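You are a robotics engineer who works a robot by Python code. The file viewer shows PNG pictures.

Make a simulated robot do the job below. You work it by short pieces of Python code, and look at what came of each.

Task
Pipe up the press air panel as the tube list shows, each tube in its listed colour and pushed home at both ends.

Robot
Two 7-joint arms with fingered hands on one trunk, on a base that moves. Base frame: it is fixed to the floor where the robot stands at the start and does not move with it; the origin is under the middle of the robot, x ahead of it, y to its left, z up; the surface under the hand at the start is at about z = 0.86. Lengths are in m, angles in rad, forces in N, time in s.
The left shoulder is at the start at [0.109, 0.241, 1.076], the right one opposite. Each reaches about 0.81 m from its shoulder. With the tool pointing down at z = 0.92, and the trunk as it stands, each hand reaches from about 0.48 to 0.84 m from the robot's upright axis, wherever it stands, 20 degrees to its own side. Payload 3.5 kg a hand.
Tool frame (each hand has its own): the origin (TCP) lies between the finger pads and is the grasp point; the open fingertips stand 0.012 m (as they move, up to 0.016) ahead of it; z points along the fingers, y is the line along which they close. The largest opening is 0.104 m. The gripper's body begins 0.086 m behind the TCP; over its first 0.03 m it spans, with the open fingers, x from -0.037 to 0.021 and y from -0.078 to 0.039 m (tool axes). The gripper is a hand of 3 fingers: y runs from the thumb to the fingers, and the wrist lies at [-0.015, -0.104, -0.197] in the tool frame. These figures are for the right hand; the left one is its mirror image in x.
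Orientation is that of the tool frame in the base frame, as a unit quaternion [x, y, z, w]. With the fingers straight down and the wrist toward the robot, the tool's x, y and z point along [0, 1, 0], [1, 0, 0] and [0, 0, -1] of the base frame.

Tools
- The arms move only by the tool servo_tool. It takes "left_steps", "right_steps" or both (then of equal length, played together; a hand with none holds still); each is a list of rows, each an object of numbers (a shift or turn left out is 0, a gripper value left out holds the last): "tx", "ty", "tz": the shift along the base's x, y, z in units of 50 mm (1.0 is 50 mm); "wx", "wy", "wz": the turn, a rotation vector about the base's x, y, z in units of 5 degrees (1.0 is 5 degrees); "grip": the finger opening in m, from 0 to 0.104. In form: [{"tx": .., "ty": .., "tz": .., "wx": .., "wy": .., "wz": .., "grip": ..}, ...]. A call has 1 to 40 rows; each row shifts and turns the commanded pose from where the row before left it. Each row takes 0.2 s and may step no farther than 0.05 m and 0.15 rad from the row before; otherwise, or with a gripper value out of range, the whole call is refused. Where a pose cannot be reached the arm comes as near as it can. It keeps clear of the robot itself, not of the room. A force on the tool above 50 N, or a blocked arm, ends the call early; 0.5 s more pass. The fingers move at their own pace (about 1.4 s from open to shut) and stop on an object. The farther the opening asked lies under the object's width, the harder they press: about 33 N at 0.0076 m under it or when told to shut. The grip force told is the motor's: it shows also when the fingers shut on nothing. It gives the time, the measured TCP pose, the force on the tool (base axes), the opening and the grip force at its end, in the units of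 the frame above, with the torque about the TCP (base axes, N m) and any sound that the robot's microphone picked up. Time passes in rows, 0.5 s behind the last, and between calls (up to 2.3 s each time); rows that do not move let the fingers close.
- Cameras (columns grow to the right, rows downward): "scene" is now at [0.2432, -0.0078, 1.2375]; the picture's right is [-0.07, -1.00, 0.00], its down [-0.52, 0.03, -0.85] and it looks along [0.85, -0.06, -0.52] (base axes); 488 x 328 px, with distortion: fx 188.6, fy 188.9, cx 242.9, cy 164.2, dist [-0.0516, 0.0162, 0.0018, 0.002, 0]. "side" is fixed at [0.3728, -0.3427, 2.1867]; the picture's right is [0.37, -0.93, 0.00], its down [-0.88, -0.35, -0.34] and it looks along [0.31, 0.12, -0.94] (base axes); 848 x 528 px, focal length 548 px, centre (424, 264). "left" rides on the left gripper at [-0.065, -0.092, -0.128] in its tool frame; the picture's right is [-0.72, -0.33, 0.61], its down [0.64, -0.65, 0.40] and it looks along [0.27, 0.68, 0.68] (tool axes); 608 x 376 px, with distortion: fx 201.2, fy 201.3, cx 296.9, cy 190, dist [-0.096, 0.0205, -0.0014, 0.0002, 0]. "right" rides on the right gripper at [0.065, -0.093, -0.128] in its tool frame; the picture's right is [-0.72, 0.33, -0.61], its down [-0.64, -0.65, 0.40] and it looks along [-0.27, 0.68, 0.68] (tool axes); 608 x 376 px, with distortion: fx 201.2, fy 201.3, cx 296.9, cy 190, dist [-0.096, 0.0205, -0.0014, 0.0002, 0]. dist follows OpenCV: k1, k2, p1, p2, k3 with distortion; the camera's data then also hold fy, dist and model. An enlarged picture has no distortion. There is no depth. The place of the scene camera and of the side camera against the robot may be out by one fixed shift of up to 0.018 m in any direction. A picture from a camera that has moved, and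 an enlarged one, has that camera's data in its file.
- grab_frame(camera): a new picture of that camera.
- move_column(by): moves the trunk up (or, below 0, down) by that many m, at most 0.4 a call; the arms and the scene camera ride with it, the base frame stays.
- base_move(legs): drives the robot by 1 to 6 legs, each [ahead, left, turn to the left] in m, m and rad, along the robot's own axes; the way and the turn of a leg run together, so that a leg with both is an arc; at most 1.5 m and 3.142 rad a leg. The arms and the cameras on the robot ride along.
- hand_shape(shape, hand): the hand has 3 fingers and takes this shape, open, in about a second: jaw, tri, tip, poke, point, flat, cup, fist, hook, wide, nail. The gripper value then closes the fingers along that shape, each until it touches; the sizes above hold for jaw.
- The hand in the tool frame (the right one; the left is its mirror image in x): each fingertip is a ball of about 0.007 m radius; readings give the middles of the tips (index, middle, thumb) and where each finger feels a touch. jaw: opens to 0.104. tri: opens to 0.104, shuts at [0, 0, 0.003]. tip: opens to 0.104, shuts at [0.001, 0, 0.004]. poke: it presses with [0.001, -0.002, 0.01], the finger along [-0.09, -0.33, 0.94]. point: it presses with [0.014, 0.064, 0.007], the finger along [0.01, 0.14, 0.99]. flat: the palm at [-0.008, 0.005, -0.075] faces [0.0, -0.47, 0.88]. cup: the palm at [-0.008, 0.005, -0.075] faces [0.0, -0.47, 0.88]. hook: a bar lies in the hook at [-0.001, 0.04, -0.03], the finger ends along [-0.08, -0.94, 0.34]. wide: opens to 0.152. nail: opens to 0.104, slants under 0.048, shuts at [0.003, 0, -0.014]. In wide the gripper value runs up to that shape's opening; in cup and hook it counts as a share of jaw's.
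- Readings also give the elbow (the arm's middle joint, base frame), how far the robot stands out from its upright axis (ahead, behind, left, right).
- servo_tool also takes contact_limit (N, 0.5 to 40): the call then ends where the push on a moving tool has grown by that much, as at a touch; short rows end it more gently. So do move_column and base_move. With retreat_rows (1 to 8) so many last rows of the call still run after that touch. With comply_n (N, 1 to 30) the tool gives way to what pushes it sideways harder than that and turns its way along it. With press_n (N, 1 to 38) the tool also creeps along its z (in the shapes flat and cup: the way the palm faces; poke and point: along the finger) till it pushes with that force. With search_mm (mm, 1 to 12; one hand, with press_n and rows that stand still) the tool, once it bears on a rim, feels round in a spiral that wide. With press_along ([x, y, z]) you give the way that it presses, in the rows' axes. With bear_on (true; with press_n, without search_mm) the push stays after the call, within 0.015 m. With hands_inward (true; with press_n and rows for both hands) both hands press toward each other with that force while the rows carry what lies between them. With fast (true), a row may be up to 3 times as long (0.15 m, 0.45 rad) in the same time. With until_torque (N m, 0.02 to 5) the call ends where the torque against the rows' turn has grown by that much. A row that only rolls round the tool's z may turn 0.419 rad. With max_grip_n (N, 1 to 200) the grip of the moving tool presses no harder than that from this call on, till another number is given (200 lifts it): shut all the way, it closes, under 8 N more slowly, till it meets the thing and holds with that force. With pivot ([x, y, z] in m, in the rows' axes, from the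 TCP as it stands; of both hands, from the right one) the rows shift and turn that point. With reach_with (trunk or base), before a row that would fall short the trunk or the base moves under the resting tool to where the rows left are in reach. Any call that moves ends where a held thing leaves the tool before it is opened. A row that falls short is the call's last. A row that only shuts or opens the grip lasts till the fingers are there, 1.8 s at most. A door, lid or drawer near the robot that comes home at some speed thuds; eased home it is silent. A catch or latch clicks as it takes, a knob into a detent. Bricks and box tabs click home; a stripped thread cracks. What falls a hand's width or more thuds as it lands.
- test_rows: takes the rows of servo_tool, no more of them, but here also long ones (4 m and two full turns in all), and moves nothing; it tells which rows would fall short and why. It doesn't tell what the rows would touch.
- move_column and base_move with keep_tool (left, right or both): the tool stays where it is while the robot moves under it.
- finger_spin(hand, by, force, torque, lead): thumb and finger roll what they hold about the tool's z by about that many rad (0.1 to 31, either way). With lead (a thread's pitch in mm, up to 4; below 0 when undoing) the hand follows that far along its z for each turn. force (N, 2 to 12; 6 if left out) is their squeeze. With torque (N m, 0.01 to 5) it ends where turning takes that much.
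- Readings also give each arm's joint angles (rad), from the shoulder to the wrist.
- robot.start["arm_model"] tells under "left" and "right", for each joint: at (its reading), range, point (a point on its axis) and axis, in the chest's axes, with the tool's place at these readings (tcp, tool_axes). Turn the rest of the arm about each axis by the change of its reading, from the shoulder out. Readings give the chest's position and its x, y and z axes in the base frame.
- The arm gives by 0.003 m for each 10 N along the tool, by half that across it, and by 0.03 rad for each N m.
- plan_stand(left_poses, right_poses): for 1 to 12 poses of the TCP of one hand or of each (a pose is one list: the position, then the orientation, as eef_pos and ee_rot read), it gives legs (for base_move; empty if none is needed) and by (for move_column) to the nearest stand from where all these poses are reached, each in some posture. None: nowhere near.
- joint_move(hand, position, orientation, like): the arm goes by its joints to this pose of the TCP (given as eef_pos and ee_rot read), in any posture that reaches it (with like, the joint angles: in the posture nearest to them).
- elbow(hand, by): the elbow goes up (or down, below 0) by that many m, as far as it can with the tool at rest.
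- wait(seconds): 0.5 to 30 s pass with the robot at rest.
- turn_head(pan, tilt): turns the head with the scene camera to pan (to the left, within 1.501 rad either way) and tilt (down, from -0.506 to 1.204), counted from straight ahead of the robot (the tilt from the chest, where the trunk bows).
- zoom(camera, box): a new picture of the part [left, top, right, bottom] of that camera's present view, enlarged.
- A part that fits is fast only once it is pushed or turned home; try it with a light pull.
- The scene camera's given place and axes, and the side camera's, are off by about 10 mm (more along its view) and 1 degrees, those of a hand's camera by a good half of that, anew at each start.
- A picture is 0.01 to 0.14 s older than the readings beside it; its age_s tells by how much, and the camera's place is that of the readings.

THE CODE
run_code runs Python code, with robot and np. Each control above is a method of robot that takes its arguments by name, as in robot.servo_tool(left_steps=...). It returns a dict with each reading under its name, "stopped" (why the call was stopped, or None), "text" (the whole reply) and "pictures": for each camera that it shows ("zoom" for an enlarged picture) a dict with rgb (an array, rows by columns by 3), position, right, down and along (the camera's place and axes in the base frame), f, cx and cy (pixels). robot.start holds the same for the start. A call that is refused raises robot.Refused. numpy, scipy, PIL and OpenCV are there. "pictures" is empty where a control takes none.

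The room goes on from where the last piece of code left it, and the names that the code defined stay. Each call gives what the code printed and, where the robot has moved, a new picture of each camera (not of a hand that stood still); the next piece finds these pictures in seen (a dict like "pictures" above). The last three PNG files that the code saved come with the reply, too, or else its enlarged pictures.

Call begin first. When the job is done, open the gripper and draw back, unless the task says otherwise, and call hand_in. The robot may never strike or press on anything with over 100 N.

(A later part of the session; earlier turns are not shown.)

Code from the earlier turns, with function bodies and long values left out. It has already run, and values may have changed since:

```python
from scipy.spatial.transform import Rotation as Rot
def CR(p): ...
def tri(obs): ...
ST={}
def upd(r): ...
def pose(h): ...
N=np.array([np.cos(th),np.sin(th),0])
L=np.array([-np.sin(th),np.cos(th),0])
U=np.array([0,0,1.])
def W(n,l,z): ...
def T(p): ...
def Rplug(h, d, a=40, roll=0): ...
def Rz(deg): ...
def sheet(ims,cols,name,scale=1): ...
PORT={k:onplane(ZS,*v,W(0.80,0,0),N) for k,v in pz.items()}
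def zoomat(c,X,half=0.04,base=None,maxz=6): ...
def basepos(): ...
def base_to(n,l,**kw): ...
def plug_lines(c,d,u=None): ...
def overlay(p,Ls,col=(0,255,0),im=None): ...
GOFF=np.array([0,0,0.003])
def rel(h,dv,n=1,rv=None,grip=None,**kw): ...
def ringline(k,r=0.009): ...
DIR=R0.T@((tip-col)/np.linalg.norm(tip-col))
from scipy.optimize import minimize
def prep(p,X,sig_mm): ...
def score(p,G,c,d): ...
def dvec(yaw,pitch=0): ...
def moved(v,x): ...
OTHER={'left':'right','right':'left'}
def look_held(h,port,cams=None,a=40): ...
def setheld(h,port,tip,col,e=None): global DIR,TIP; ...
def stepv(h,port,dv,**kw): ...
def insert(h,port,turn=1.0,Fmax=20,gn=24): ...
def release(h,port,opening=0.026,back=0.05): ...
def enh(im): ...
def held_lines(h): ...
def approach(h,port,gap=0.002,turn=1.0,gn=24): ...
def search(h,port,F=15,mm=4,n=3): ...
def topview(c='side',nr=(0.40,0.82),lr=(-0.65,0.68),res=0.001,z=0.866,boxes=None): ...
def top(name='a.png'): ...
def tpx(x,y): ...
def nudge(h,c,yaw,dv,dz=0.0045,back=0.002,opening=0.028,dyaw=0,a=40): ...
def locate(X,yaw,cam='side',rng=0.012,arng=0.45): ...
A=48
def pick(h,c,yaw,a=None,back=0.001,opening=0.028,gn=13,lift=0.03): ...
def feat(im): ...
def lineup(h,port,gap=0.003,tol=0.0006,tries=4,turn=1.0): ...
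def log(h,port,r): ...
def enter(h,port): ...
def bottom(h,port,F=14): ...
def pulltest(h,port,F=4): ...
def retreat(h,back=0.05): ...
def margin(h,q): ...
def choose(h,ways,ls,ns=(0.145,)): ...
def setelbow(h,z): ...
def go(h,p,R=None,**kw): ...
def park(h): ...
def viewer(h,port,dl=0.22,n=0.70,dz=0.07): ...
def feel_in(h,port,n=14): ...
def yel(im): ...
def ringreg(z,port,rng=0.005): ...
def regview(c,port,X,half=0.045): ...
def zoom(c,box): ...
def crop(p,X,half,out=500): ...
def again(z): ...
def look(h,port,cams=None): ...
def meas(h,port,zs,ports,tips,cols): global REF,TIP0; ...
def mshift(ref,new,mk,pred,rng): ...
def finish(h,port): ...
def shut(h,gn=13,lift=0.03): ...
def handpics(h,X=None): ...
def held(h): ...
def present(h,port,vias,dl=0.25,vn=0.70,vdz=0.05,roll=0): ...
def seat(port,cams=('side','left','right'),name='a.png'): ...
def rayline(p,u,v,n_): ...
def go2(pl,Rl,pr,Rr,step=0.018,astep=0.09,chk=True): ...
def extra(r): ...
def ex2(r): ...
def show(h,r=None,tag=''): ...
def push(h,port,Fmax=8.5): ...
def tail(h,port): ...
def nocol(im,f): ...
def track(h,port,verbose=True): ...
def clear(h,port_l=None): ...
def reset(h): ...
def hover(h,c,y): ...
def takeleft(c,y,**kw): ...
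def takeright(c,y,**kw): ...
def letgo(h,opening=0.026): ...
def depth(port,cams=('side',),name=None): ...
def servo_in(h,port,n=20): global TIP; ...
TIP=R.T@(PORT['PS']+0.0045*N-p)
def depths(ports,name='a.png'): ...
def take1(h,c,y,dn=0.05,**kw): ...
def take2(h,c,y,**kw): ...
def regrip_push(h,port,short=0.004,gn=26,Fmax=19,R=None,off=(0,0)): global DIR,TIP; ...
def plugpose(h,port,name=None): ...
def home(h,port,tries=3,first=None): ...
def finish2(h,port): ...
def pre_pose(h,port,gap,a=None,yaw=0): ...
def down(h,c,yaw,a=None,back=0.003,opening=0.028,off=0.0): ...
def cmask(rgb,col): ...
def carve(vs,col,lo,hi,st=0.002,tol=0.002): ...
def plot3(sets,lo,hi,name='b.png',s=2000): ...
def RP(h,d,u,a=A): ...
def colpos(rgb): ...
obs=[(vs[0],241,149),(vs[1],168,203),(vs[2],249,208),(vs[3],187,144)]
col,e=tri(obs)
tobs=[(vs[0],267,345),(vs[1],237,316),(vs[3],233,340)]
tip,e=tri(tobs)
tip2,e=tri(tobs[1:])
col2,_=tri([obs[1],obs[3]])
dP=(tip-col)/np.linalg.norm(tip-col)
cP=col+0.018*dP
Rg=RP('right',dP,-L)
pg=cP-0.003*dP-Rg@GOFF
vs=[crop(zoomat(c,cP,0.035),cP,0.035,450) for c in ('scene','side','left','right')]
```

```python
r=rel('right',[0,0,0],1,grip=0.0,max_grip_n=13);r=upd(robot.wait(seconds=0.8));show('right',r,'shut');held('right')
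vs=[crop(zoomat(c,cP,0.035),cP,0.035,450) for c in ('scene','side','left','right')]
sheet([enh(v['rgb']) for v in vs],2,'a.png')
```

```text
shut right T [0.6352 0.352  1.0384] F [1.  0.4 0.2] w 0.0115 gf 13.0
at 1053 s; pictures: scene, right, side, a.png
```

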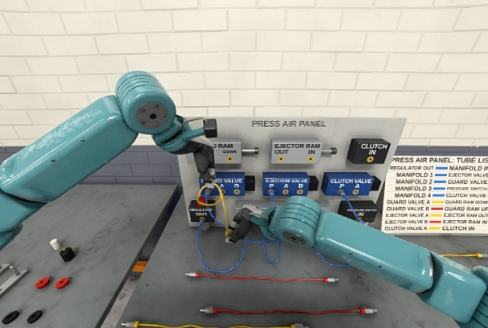

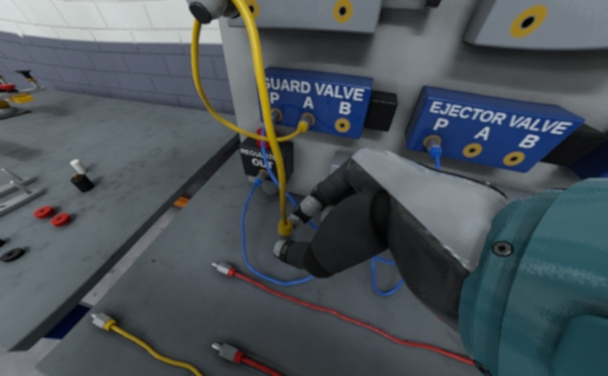

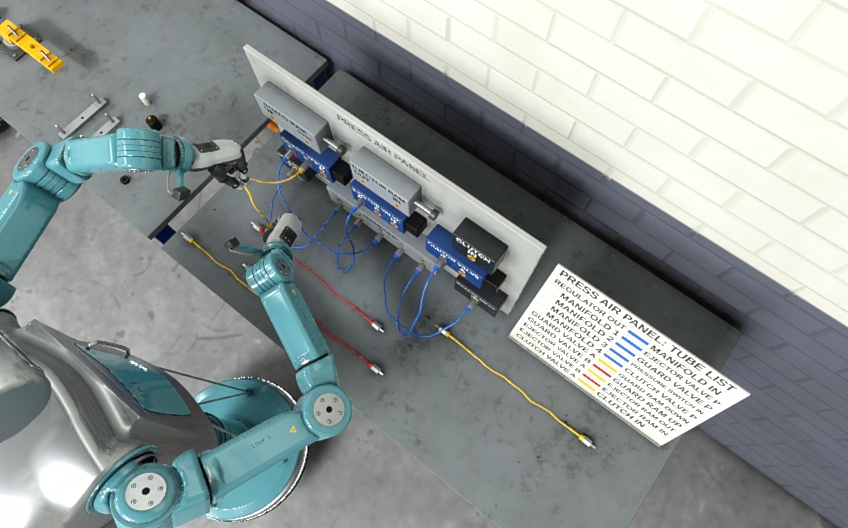

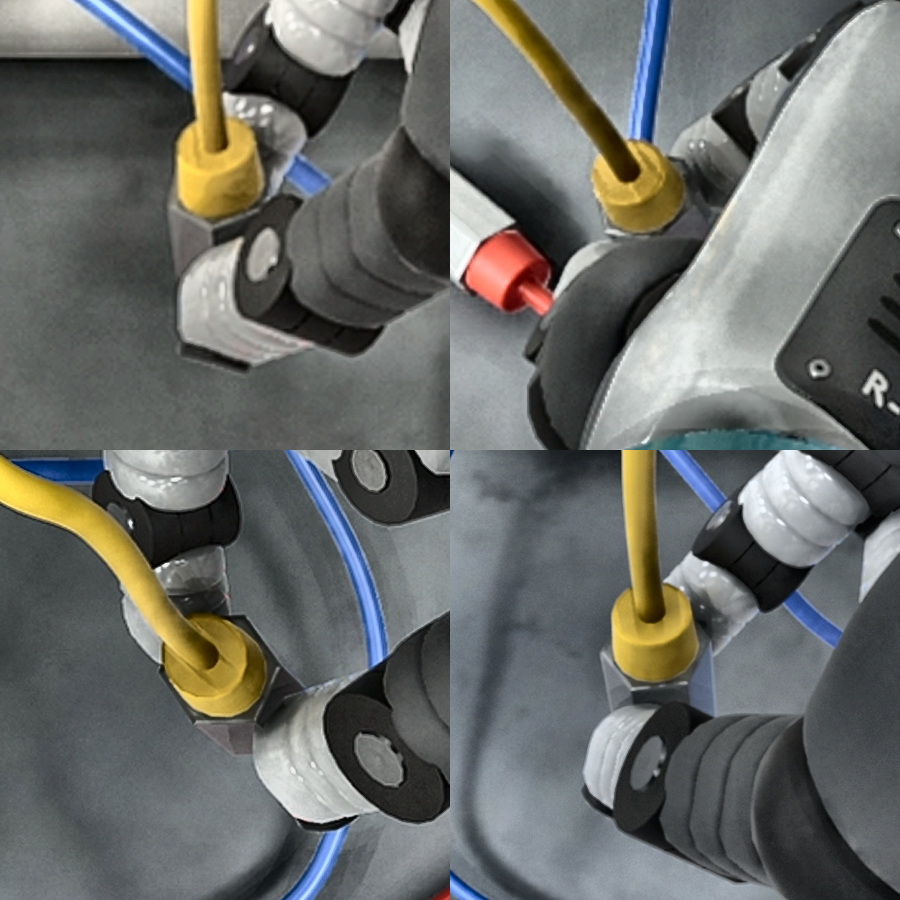

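```python
go2(W(0.64,0.44,1.165),RP('left',L+0.1*N,U,-15),W(0.675,0.335,1.10),Rplug('right',N,A),step=0.012,astep=0.07,chk=False);held('right')
r=rel('left',[0,0,0],1,grip=0.035);r=rel('left',0.04*U+0.02*L,3);held('right')
go('left',W(0.64,0.56,1.24),Rplug('left',N+L,30),step=0.02);held('right')
upd(robot.wait(seconds=1))
X=pose('right')[0]
vs=[crop(zoomat(c,X,0.09),X,0.09,450) for c in ('scene','side','left','right')]
sheet([enh(v['rgb']) for v in vs],2,'a.png')
```

```text
go2 [0.643 0.44  1.168] [0.674 0.335 1.103] F [ 0.5  0.1 -0.3] [0.7 0.3 0.1] w 0.0 0.0109
at 1065 s; pictures: scene, right, left, side, a.png
```

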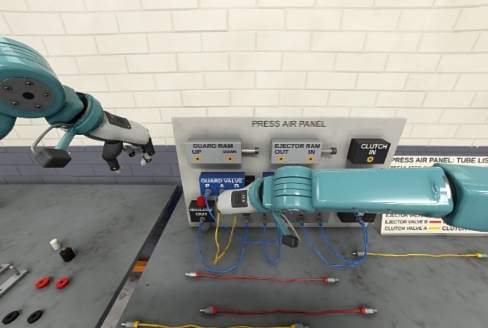

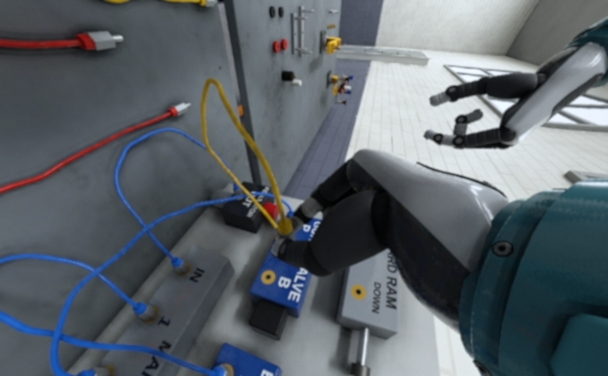

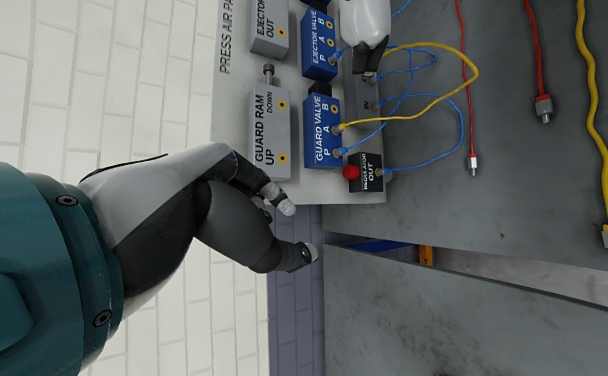

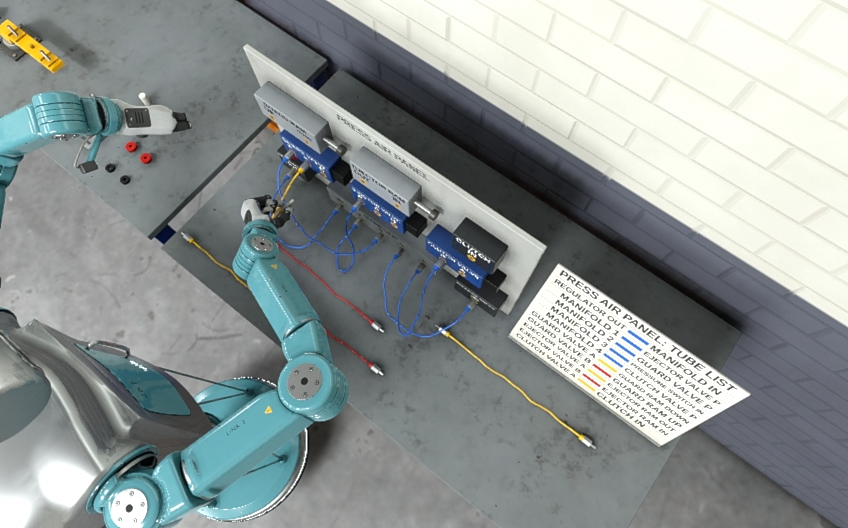

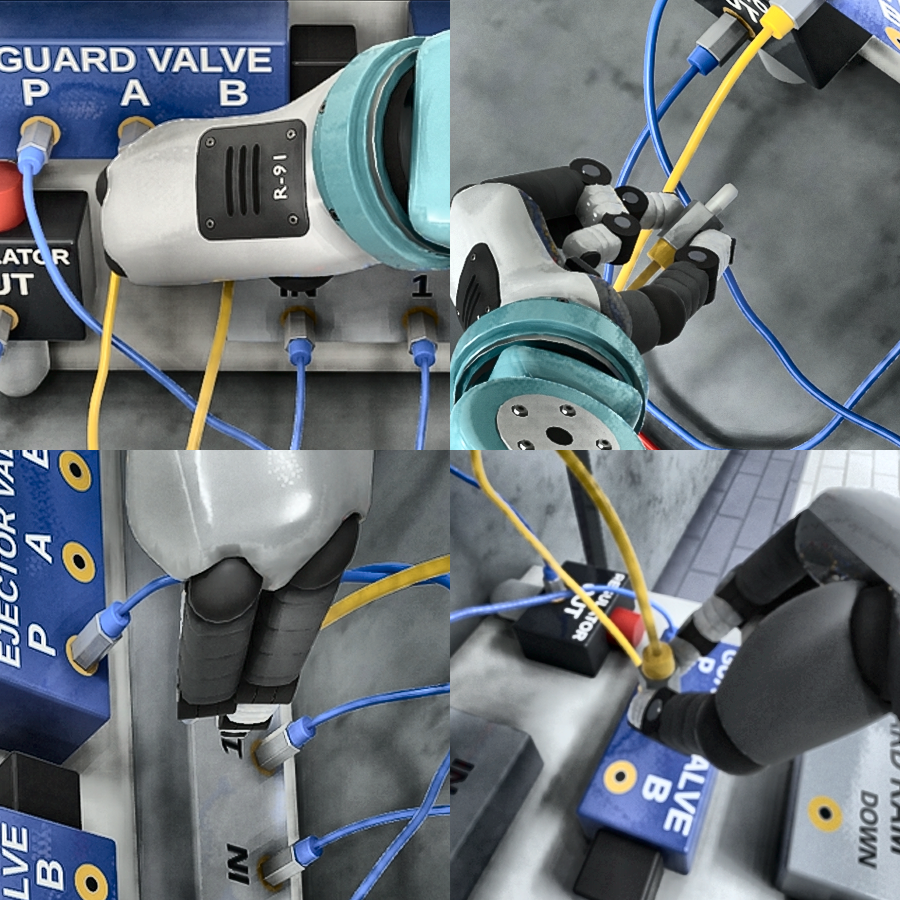

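```python
go('right',W(0.68,0.345,1.19),Rplug('right',N,A),step=0.015);held('right')
base_to(0.145,0.465,keep_tool='right');held('right')
go('left',W(0.70,0.606,1.25),Rplug('left',N,A),step=0.02)
def pre_pose(h,port,gap,a=None,yaw=0,dp=0.06):
    a=a or A;R=Rz(yaw)@Rplug(h,N-dp*U,a);c=PORT[port]-N*(0.024+gap)
    return c-0.001*N+0.001*U-R@GOFF,R
zs=present('right','GDN',[(W(0.71,0.356,1.19),None)],dl=0)
```

```text
base (array([0.1444, 0.4637]), 0.0) None []
go right T=[0.7609 0.3557 1.1822] err=0.0029,0.005 F=[-0.4  0.5 -0.6] w=0.0092 gf=13.2 q=[ 1.9   0.7  -1.74  1.59  1.68 -0.6  -0.92] stop=None []
 right T [0.7606 0.3557 1.1827] F [-0.5 -0.5 -0.1] w 0.0092 gf 12.5
at 1077 s; pictures: scene, right, left, side, a.png
```

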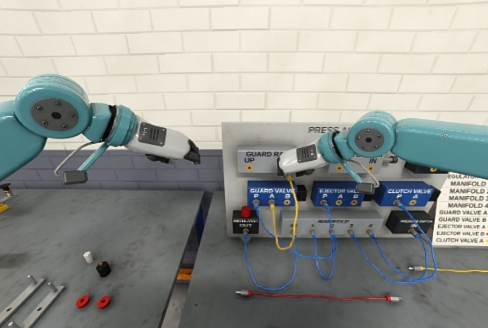

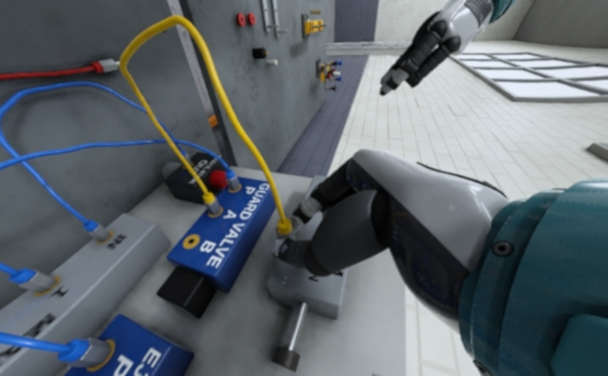

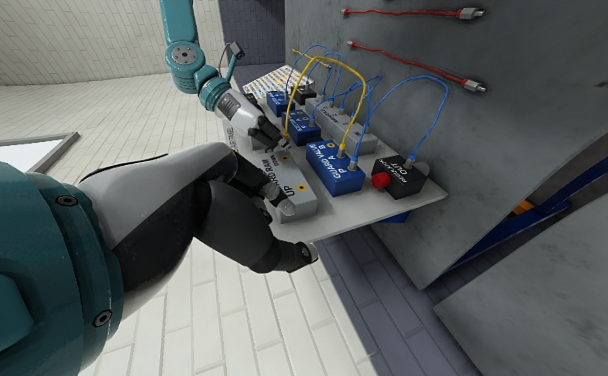

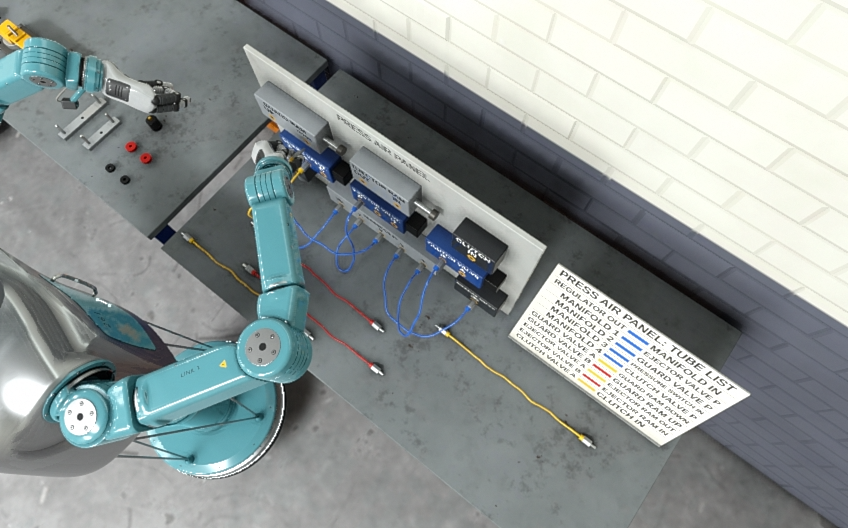

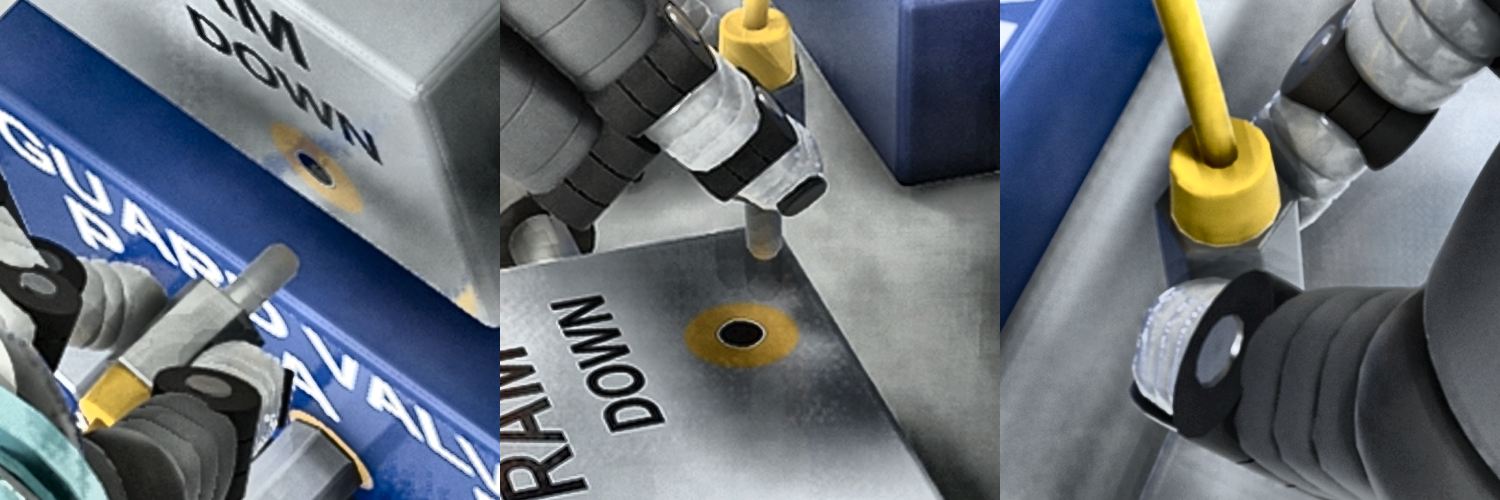

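```python
meas('right','GDN',zs,[(318,168),(241,334),None],[(287,254),(264,251),None],[(97,413),(255,25),(218,158)])
def align(h,port,gap=0.011,pitch=0.0):
    p,R=pose(h);d=R@DIR;tip=p+R@TIP;want=dvec(0,np.radians(pitch));ax=np.cross(d,want);Q=Rot.from_rotvec(ax/np.linalg.norm(ax)*np.arcsin(np.linalg.norm(ax))).as_matrix()
    R2=Q@R;p2=PORT[port]-gap*N-R2@TIP;go(h,p2,R2,step=0.005,astep=0.04);r=upd(robot.wait(seconds=0.5));show(h,r);held(h);return look(h,port)
```

```text
tip-port [-0.0131 -0.0035 -0.0055] len 0.0413 yaw,pitch [-2.9 -2.4] TIP [-0.0143 -0.0034  0.023 ] (array([0., 0.]), array([0.0013, 0.0009, 0.001 ]))
at 1077 s; pictures: none, as the robot has not moved
```

```python
zs=align('right','GDN',pitch=-0.5)
```

```text
right T [0.7632 0.3585 1.1887] F [-0.2  0.7  0. ] w 0.0095 gf 5.6
at 1079 s; pictures: scene, right, side, a.png
```

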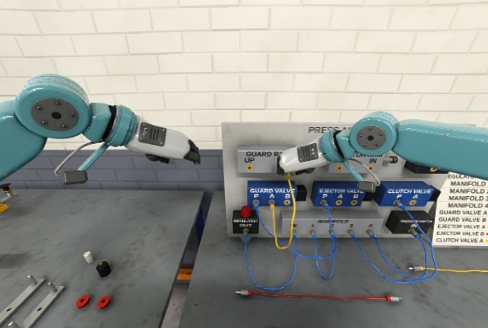

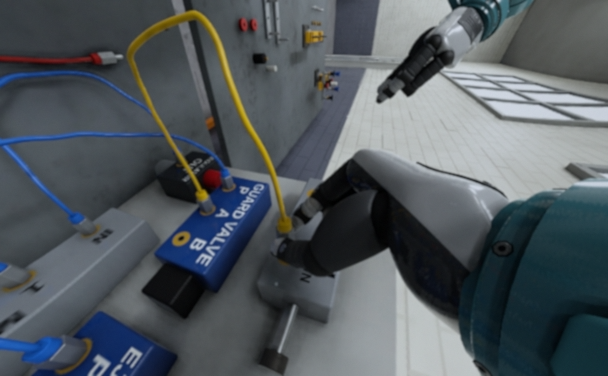

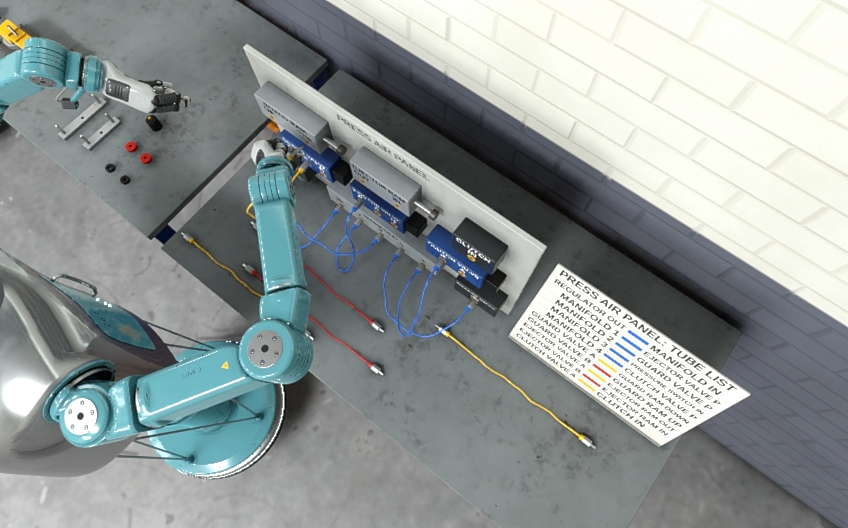

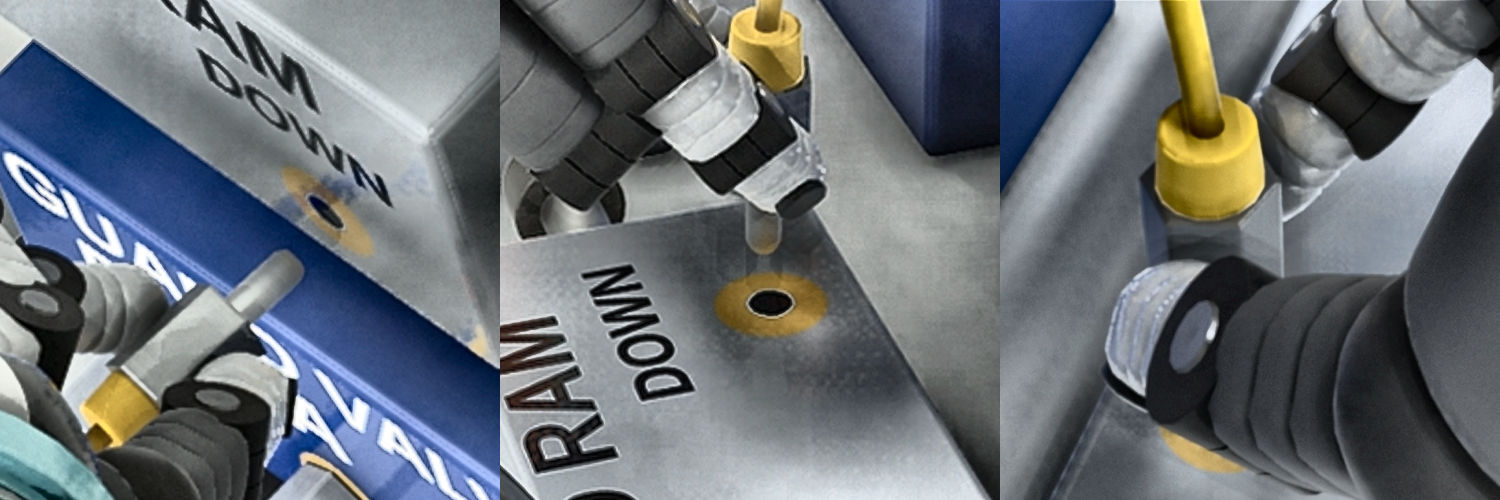

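```python
meas('right','GDN',zs,[(326,212),(271,303),None],[(293,260),(264,245),None],[(103,427),(268,27),(206,130)])
ok=servo_in('right','GDN');print(ok)
if ok:
    print(push('right','GDN'));track('right','GDN')
zs2=look('right','GDN')
```

```text
tip-port [-0.0102 -0.0021  0.0003] len 0.0418 yaw,pitch [-5.5  1.2] TIP [-0.0132 -0.0062  0.0236] (array([0.0001, 0.0001]), array([0.0006, 0.0004, 0.0005]))
   seen [-10.2  -2.1   0.3] read [-10.2  -2.1   0.3] 1.0 0.0 Fn -0.2 0.0095
   seen [-2.2 -0.3 -0.2] read [-3.1 -0.3 -0.5] 0.82 0.1 Fn 0.7 0.0096
   seen [0.3 0.6 0.2] read [ 0.2 -0.5 -1. ] 0.63 0.3 Fn 0.5 0.0096
   seen [ 3.  -0.4  0.9] read [ 2.6 -0.5  1.1] 0.57 0.4 Fn -1.2 0.0103
   seen [4.2 0.2 0.8] read [ 3.9 -0.1  0.2] 0.57 0.1 Fn -2.0 0.0104
True
   [ 5.9  0.8 -0.6] [-4.1 -0.5  0.2] 0.0095 14.3  
   [ 9.5 -0.1  0.4] [-6.1 -2.2  0.7] 0.0094 15.0  
   [ 9.2 -0.3  0.5] [-8.3 -0.4  0.4] 0.0096 14.8  
   [10.4  0.5 -0.5] [-10.7  -1.5   1.2] 0.0098 15.1  
short
   seen [10.6  0.3  1.5] read [10.4  0.5 -0.5] 0.3 0.1 Fn -10.7 0.0098
at 1085 s; pictures: scene, right, side, a.png
```

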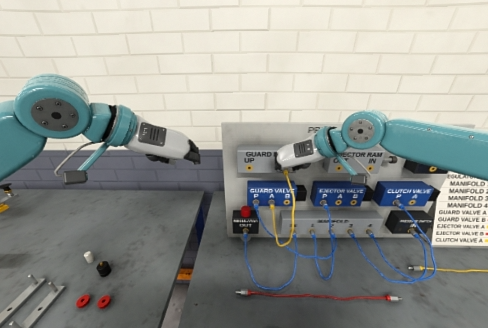

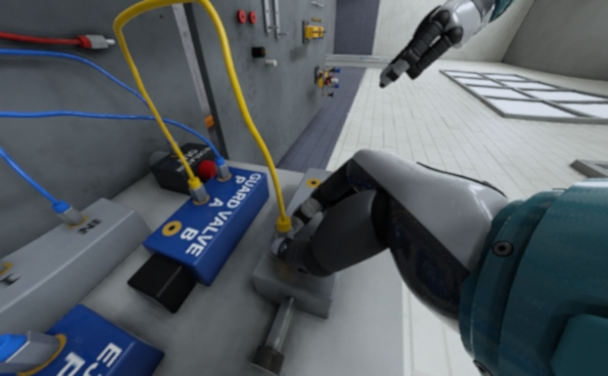

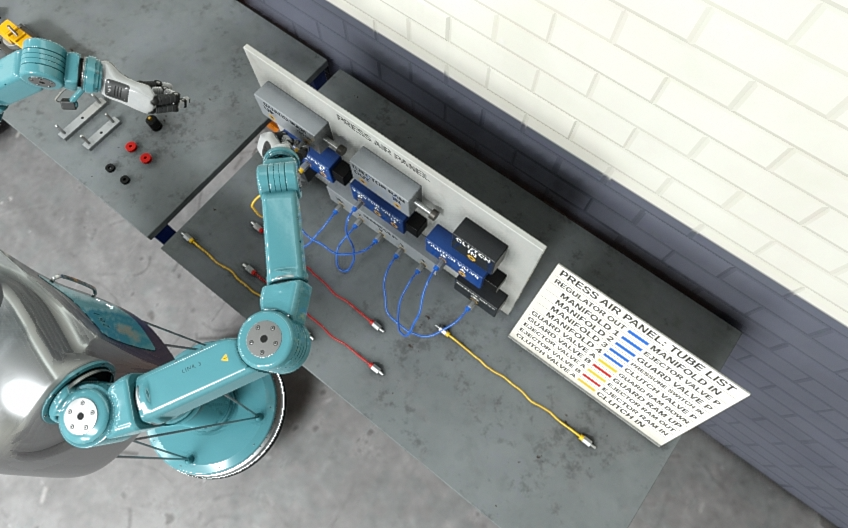

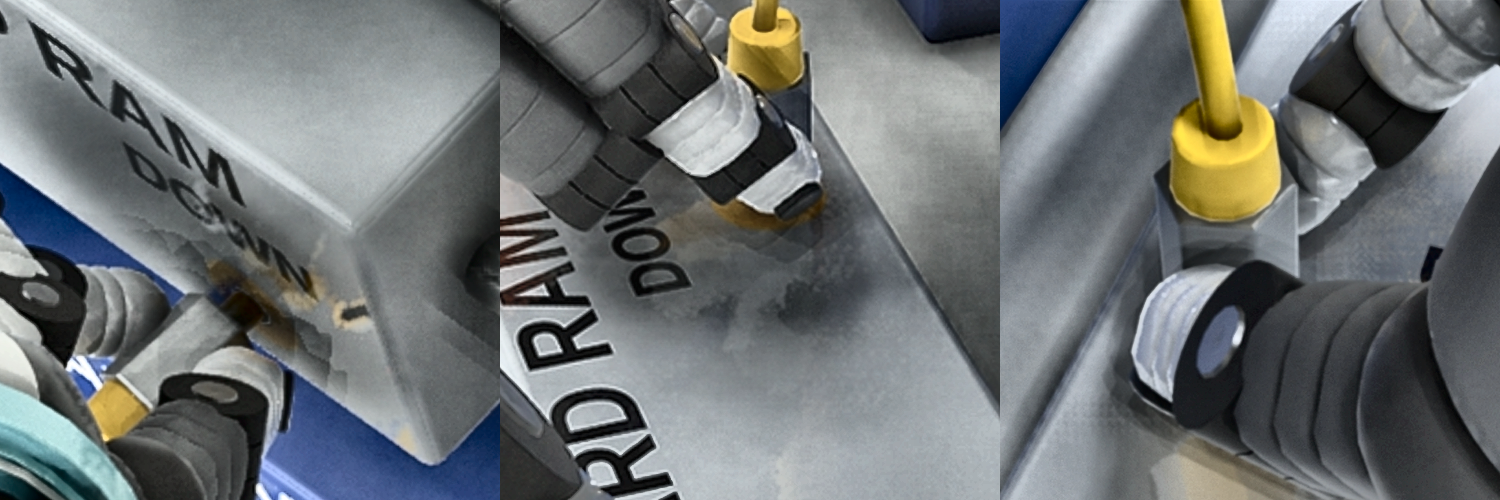

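```python
def plugpose(h,port,name=None):
    global PSC
    X=PORT[port]-0.016*N;zs=[ringreg(crop(zoomat(c,X,0.03),X,0.03,400),port,0.0015 if c=='side' else 0.003) for c in('side',OTHER[h],h)]
    def par(x): d=dvec(x[1]*0.03,x[2]*0.03);return PORT[port]+0.002*N-(0.012+x[0]*1e-3)*d,d
    for sg,starts in((1.0,[(s,0,p) for s in(1,4,7) for p in(0,3)]),(0.45,None)):
        G=[prep(z,X,sg) for z in zs];f=lambda x: -sum(score(z,g,*par(x)) for z,g in zip(zs,G))/3+0.001*(x[1]**2+x[2]**2)
        res=sorted((minimize(f,np.array(s,float),method='Nelder-Mead',options=dict(initial_simplex=np.array(s,float)+np.vstack([np.zeros(3),np.eye(3)*sg]),xatol=.05,fatol=1e-4)) for s in(starts or [r.x for r in res[:3]])),key=lambda r:r.fun)
    x=res[0].x;c,d=par(x);off=T(c-0.014*d-PORT[port])[1:];PSC=[round(float(score(z,g,c,d)),2) for z,g in zip(zs,G)]
    print('   short %.1f yaw %.1f pitch %.1f'%(x[0],np.degrees(x[1]*.03),np.degrees(x[2]*.03)),'collar off',(off*1e3).round(1),PSC)
    if name: sheet([overlay(z,plug_lines(c,d)+[ringline(port,0.0097)],im=enh(z['rgb'])) for z in zs],3,name)
    return x[0]*1e-3,off
def home(h,port,tries=3,first=None):
    for k in range(tries):
        if k==0 and first is not None: s,off=first
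        else:
            go(h,PORT[port]-0.050*N+0.034*U,Rplug(h,N,A),step=0.01);s,off=plugpose(h,port,'c.png')
            if np.mean(PSC)<0.4 or s>0.0085: print('doubtful');return False
        if s<0.0008:
            regrip_push(h,port,short=0.0005,Fmax=12,R=Rplug(h,N,A));return True
        if regrip_push(h,port,short=s,R=Rplug(h,N,A),off=np.clip(off,-0.004,0.004)): return True
        print('no snap');letgo(h);rel(h,-0.012*N+0.004*U,2)
    return False
def finish3(h,port):
    letgo(h);rel(h,-0.012*N+0.004*U,2)
    if not home(h,port,3): return False
    return tail(h,port)
print(finish3('right','GDN'));_=seat('GDN',name='b.png')
```

```text
open right T [0.7822 0.3609 1.188 ] F [-0.8  0.5 -0.5] w 0.0253 gf 0.1   
   short 5.2 yaw -2.6 pitch 1.9 collar off [ 1.4 -1.1] [0.57, 0.68, 0.6]
shut right T [0.7657 0.3576 1.1823] F [0.4 0.3 0.4] w 0.0071 gf 11.9   
level right T [0.7668 0.3577 1.1845] F [-0.8  0.7  0.7] w 0.0082 gf 10.8   
   [ 8.8 -0.9  0.9] [-4.   0.4 -0.3] 0.0083 20.9  
   [ 9.1 -1.   1.5] [-6.3  1.2 -1.3] 0.0067 25.8  
   [ 9.9 -0.4  0.9] [-7.3  0.6  0.2] 0.0066 25.8  
   [10.5 -0.3  0.6] [-9.8  0.5  0.6] 0.0066 26.3  
   [11.4 -0.4  0.5] [-12.8   0.8   0.6] 0.0066 26.2  
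   [16.3  1.4  0.6] [-9.7  1.  -1. ] 0.0066 25.6  ['heard: snap']
   [16.5  1.5  0.4] [-12.4   0.5  -0.2] 0.0066 26.4  
   [16.4  1.5 -0.6] [-14.2   0.5  -1.4] 0.0067 26.1  
open right T [0.7716 0.3572 1.1858] F [-0.4 -0.6  0.3] w 0.0263 gf 0.0   
   pull [(-0.2, 3.2), (-2.2, 4.2)]  
back right T [0.7452 0.3565 1.2255] F [0.4 0.1 0.4] w 0.0267 gf 0.0   
True
at 1107 s; pictures: scene, right, side, c.png, b.png
```

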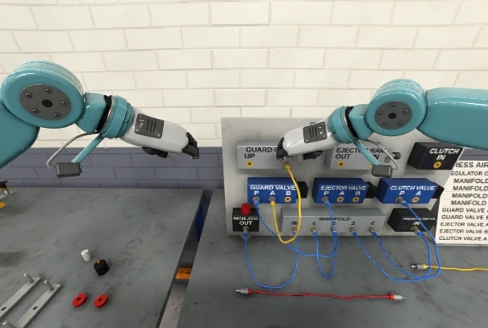

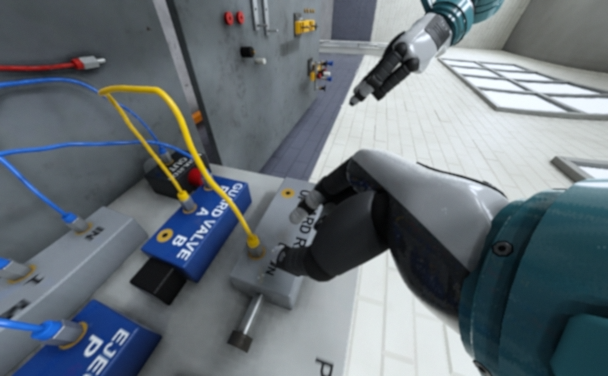

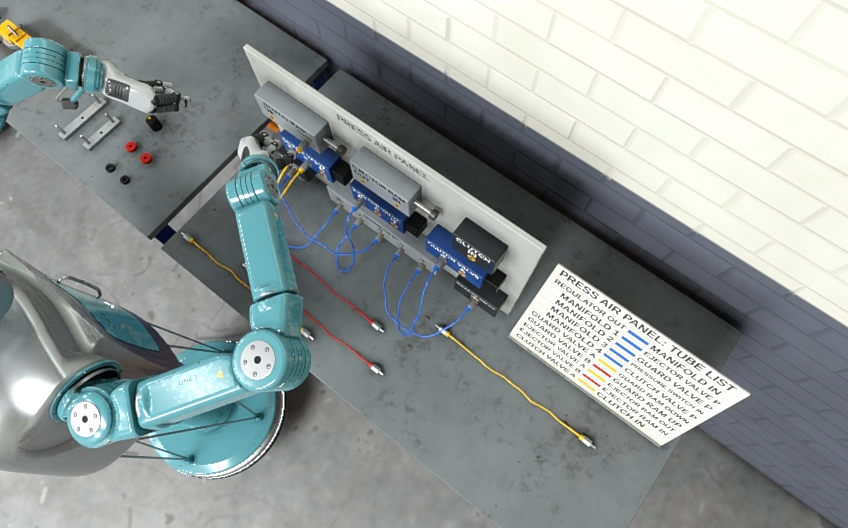

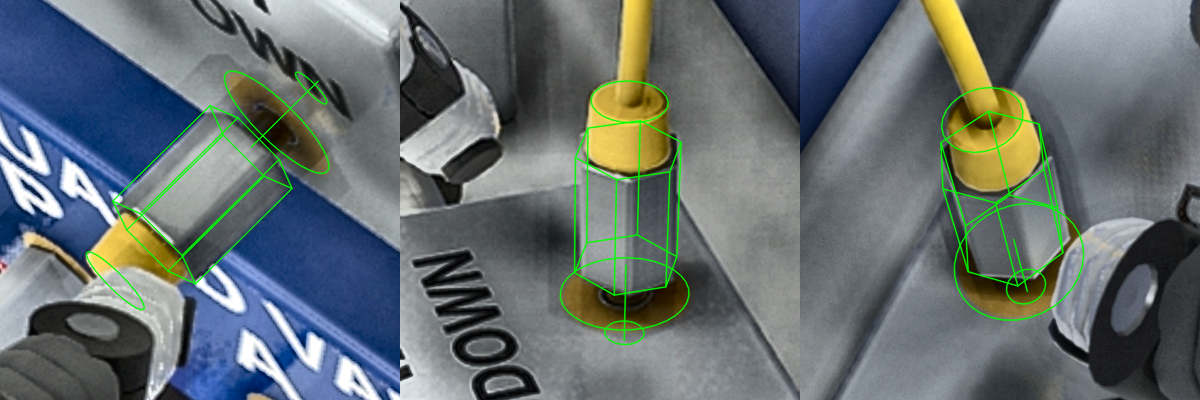

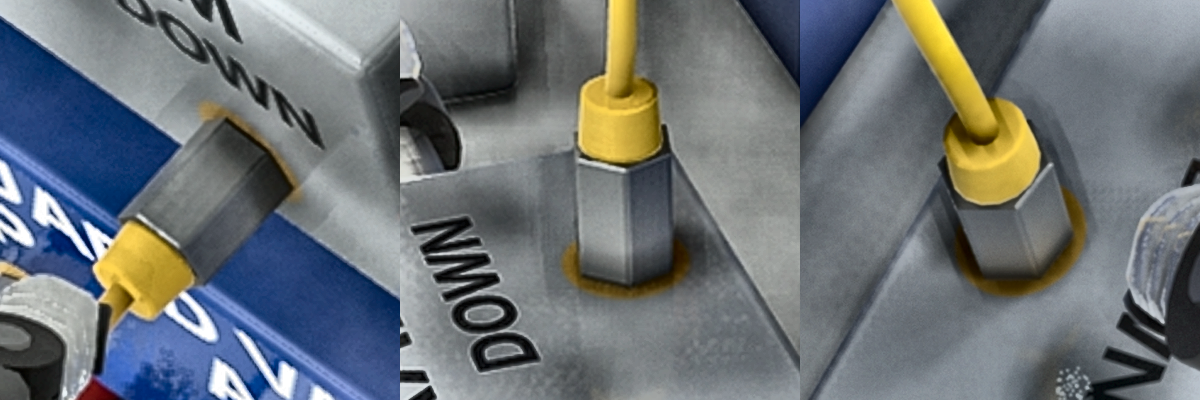

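```python
go('right',W(0.66,0.25,1.25),Rplug('right',N,A),step=0.02)
clear('right');clear('left')
base_to(0.035,0.20);top()
print(basepos())
```

```text
base (array([0.0374, 0.1962]), -0.0030000000000000027) None []
(array([0.0374, 0.1962]), -0.0030000000000000027)
at 1122 s; pictures: scene, right, left, side, a.png
```

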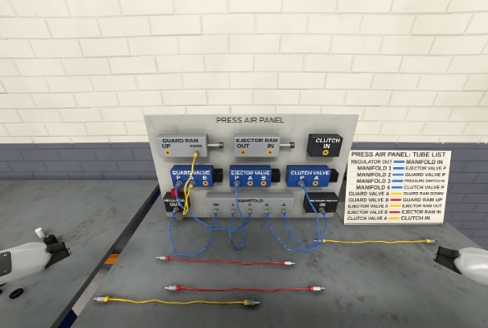

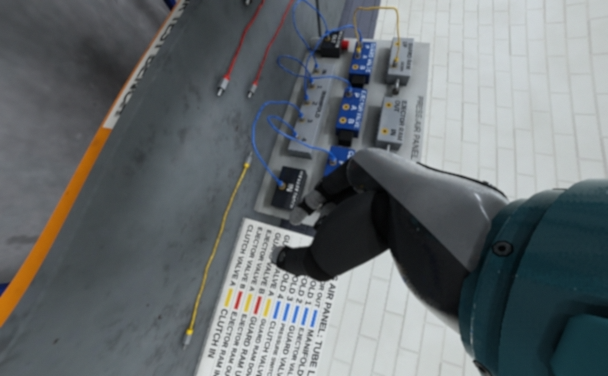

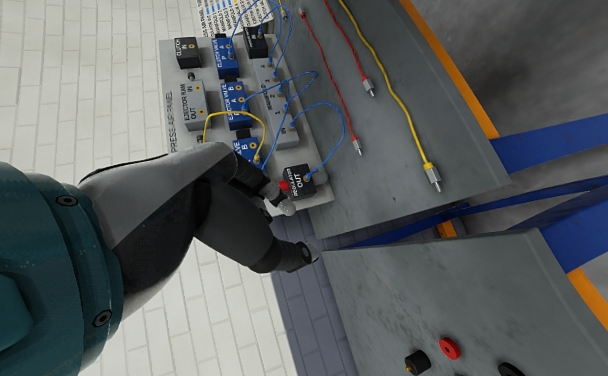

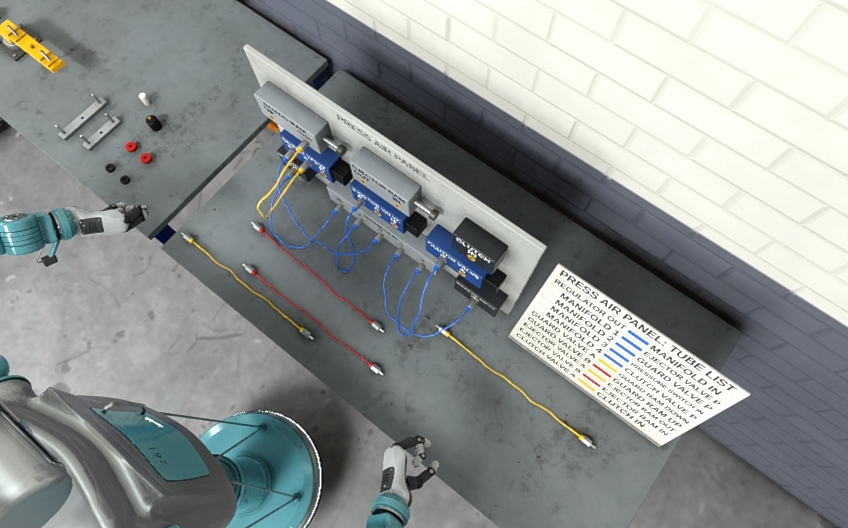

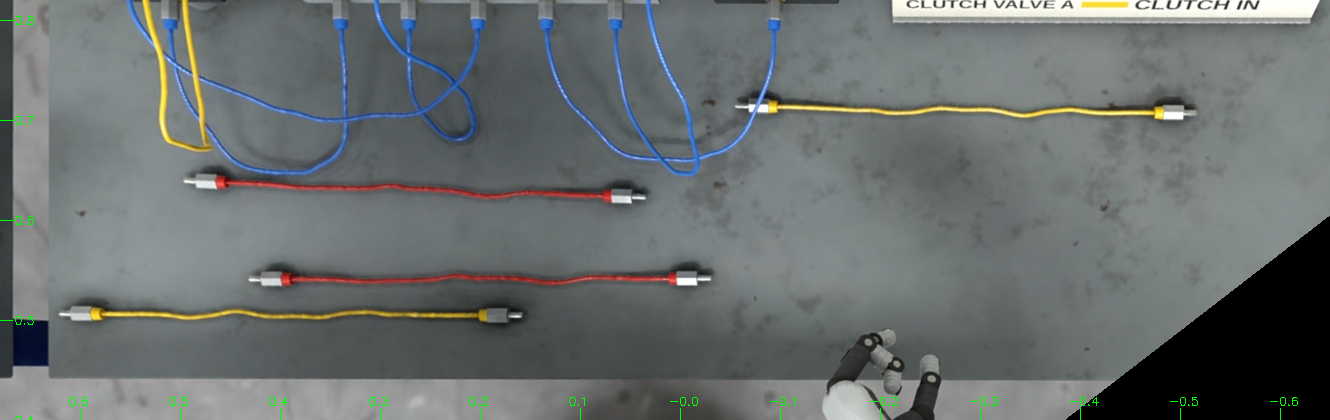

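```python
c,y,im=locate(tpx(688,279),np.radians(-90),rng=0.008,arng=0.2)
take1('right',c,y,dn=0.03)
c2,y2,im2=locate(tpx(279,279),np.radians(90),rng=0.016,arng=0.25)
sheet([im,im2],2,'b.png');top()
```

```text
plug [ 0.5421 -0.0079  0.868 ] -89.4 1.04
down right T [ 0.5412 -0.0018  0.8713] F [ 0.8 -0.3  0.9] w 0.0272 gf 0.0  [' [[0.0038, 0.0219, 0.0121], -, [0.0026, -0.0244, 0.0118]]'] 
   aim [ 0.542  -0.0027  0.8708]
shut right T [ 0.5415 -0.002   0.8714] F [ 0.5 -0.4  3.3] w 0.0115 gf 12.9   
lift right T [ 0.5417 -0.0025  0.8981] F [-0.4 -0.2  0.4] w 0.01 gf 6.1  [' [[0.0004, 0.0067, 0.0037], -, [0.0003, -0.009, 0.0032]]'] 
plug [0.5342 0.3968 0.868 ] 90.1 0.91
at 1136 s; pictures: scene, right, side, b.png, a.png
```

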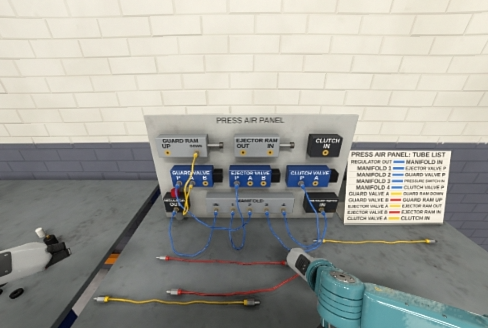

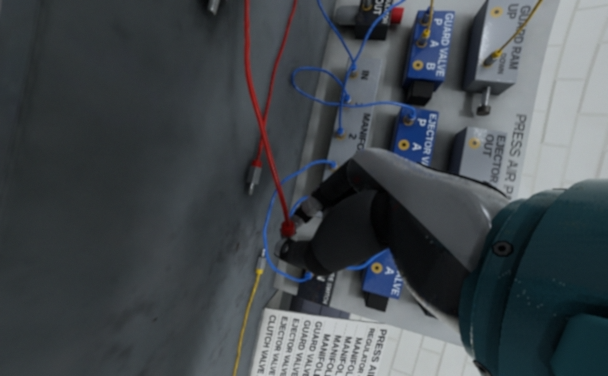

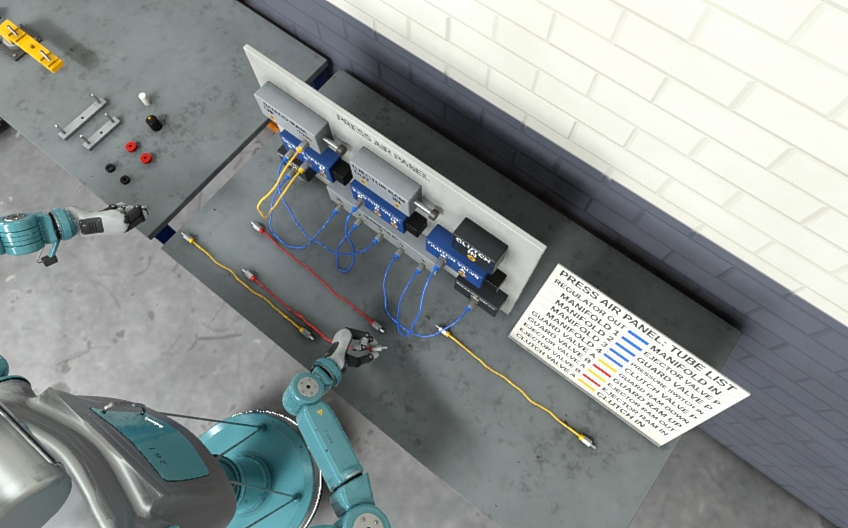

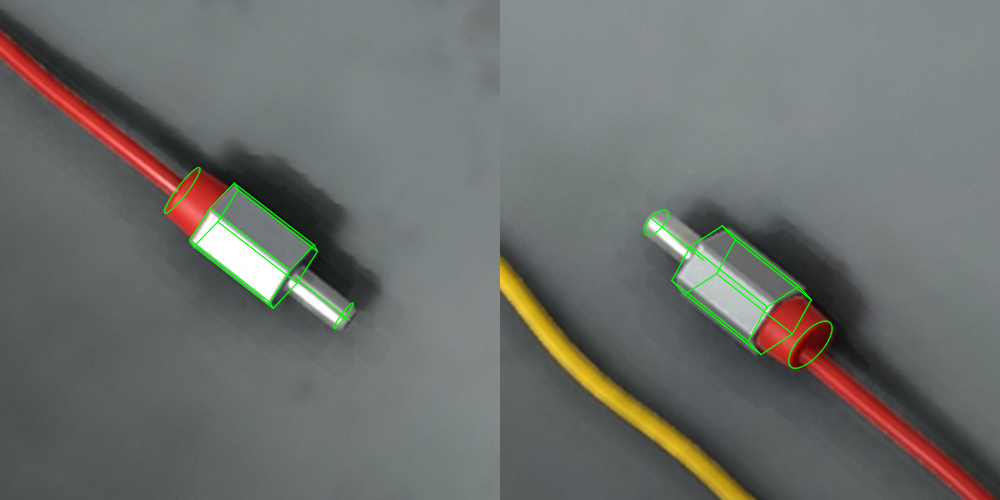

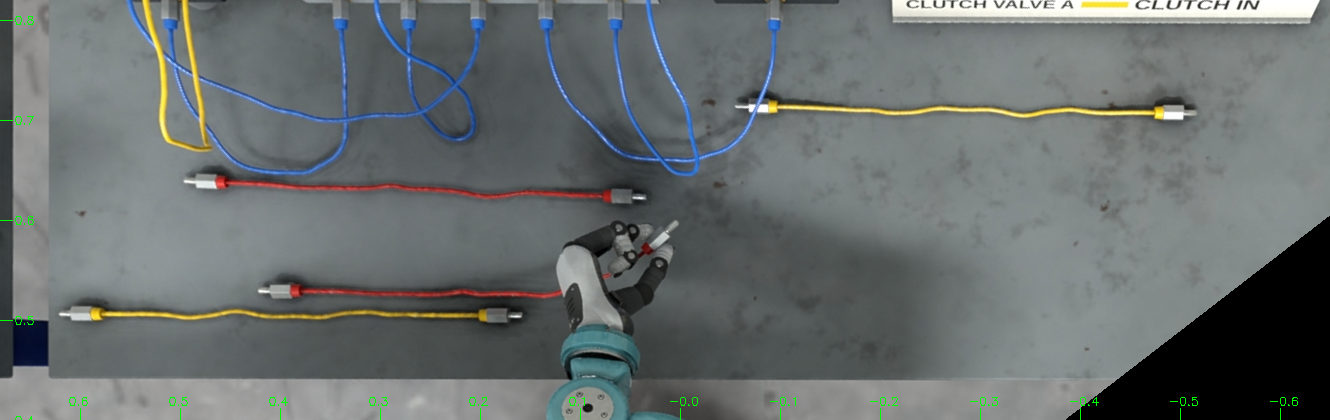

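```python
c2,y2,im2=locate(tpx(281,291),np.radians(90),rng=0.008,arng=0.2)
take2('left',c2,y2,off=0.003,opening=0.026)
```

```text
plug [0.5298 0.3965 0.868 ] 90.1 0.92
down left T [0.5353 0.3927 0.8709] F [-0.8 -0.8  1.2] w 0.0249 gf 0.0  [' [[-0.0027, 0.022, 0.0132], -, [-0.0032, -0.0241, 0.0128]]'] 
   aim [0.5328 0.3913 0.8708]
shut left T [0.5358 0.3927 0.8712] F [1.4 0.3 2.4] w 0.0129 gf 13.2   
lift left T [0.5327 0.3902 0.9004] F [0.5 0.9 0.4] w 0.0122 gf 6.4  [' [[-0.0011, 0.007, 0.0037], -, [-0.0005, -0.0093, 0.0023]]'] 
go2 [0.551 0.371 0.985] [0.57  0.032 0.986] F [-0.5  0.2  0.2] [ 0.5 -0.2 -0.2] w 0.0123 0.0106  
go2 [0.568 0.349 1.071] [0.566 0.056 1.072] F [0.1 1.6 0.2] [ 0.3 -0.2 -0.7] w 0.0123 0.0112
at 1152 s; pictures: scene, right, left, side, 2169_zoom.png
```

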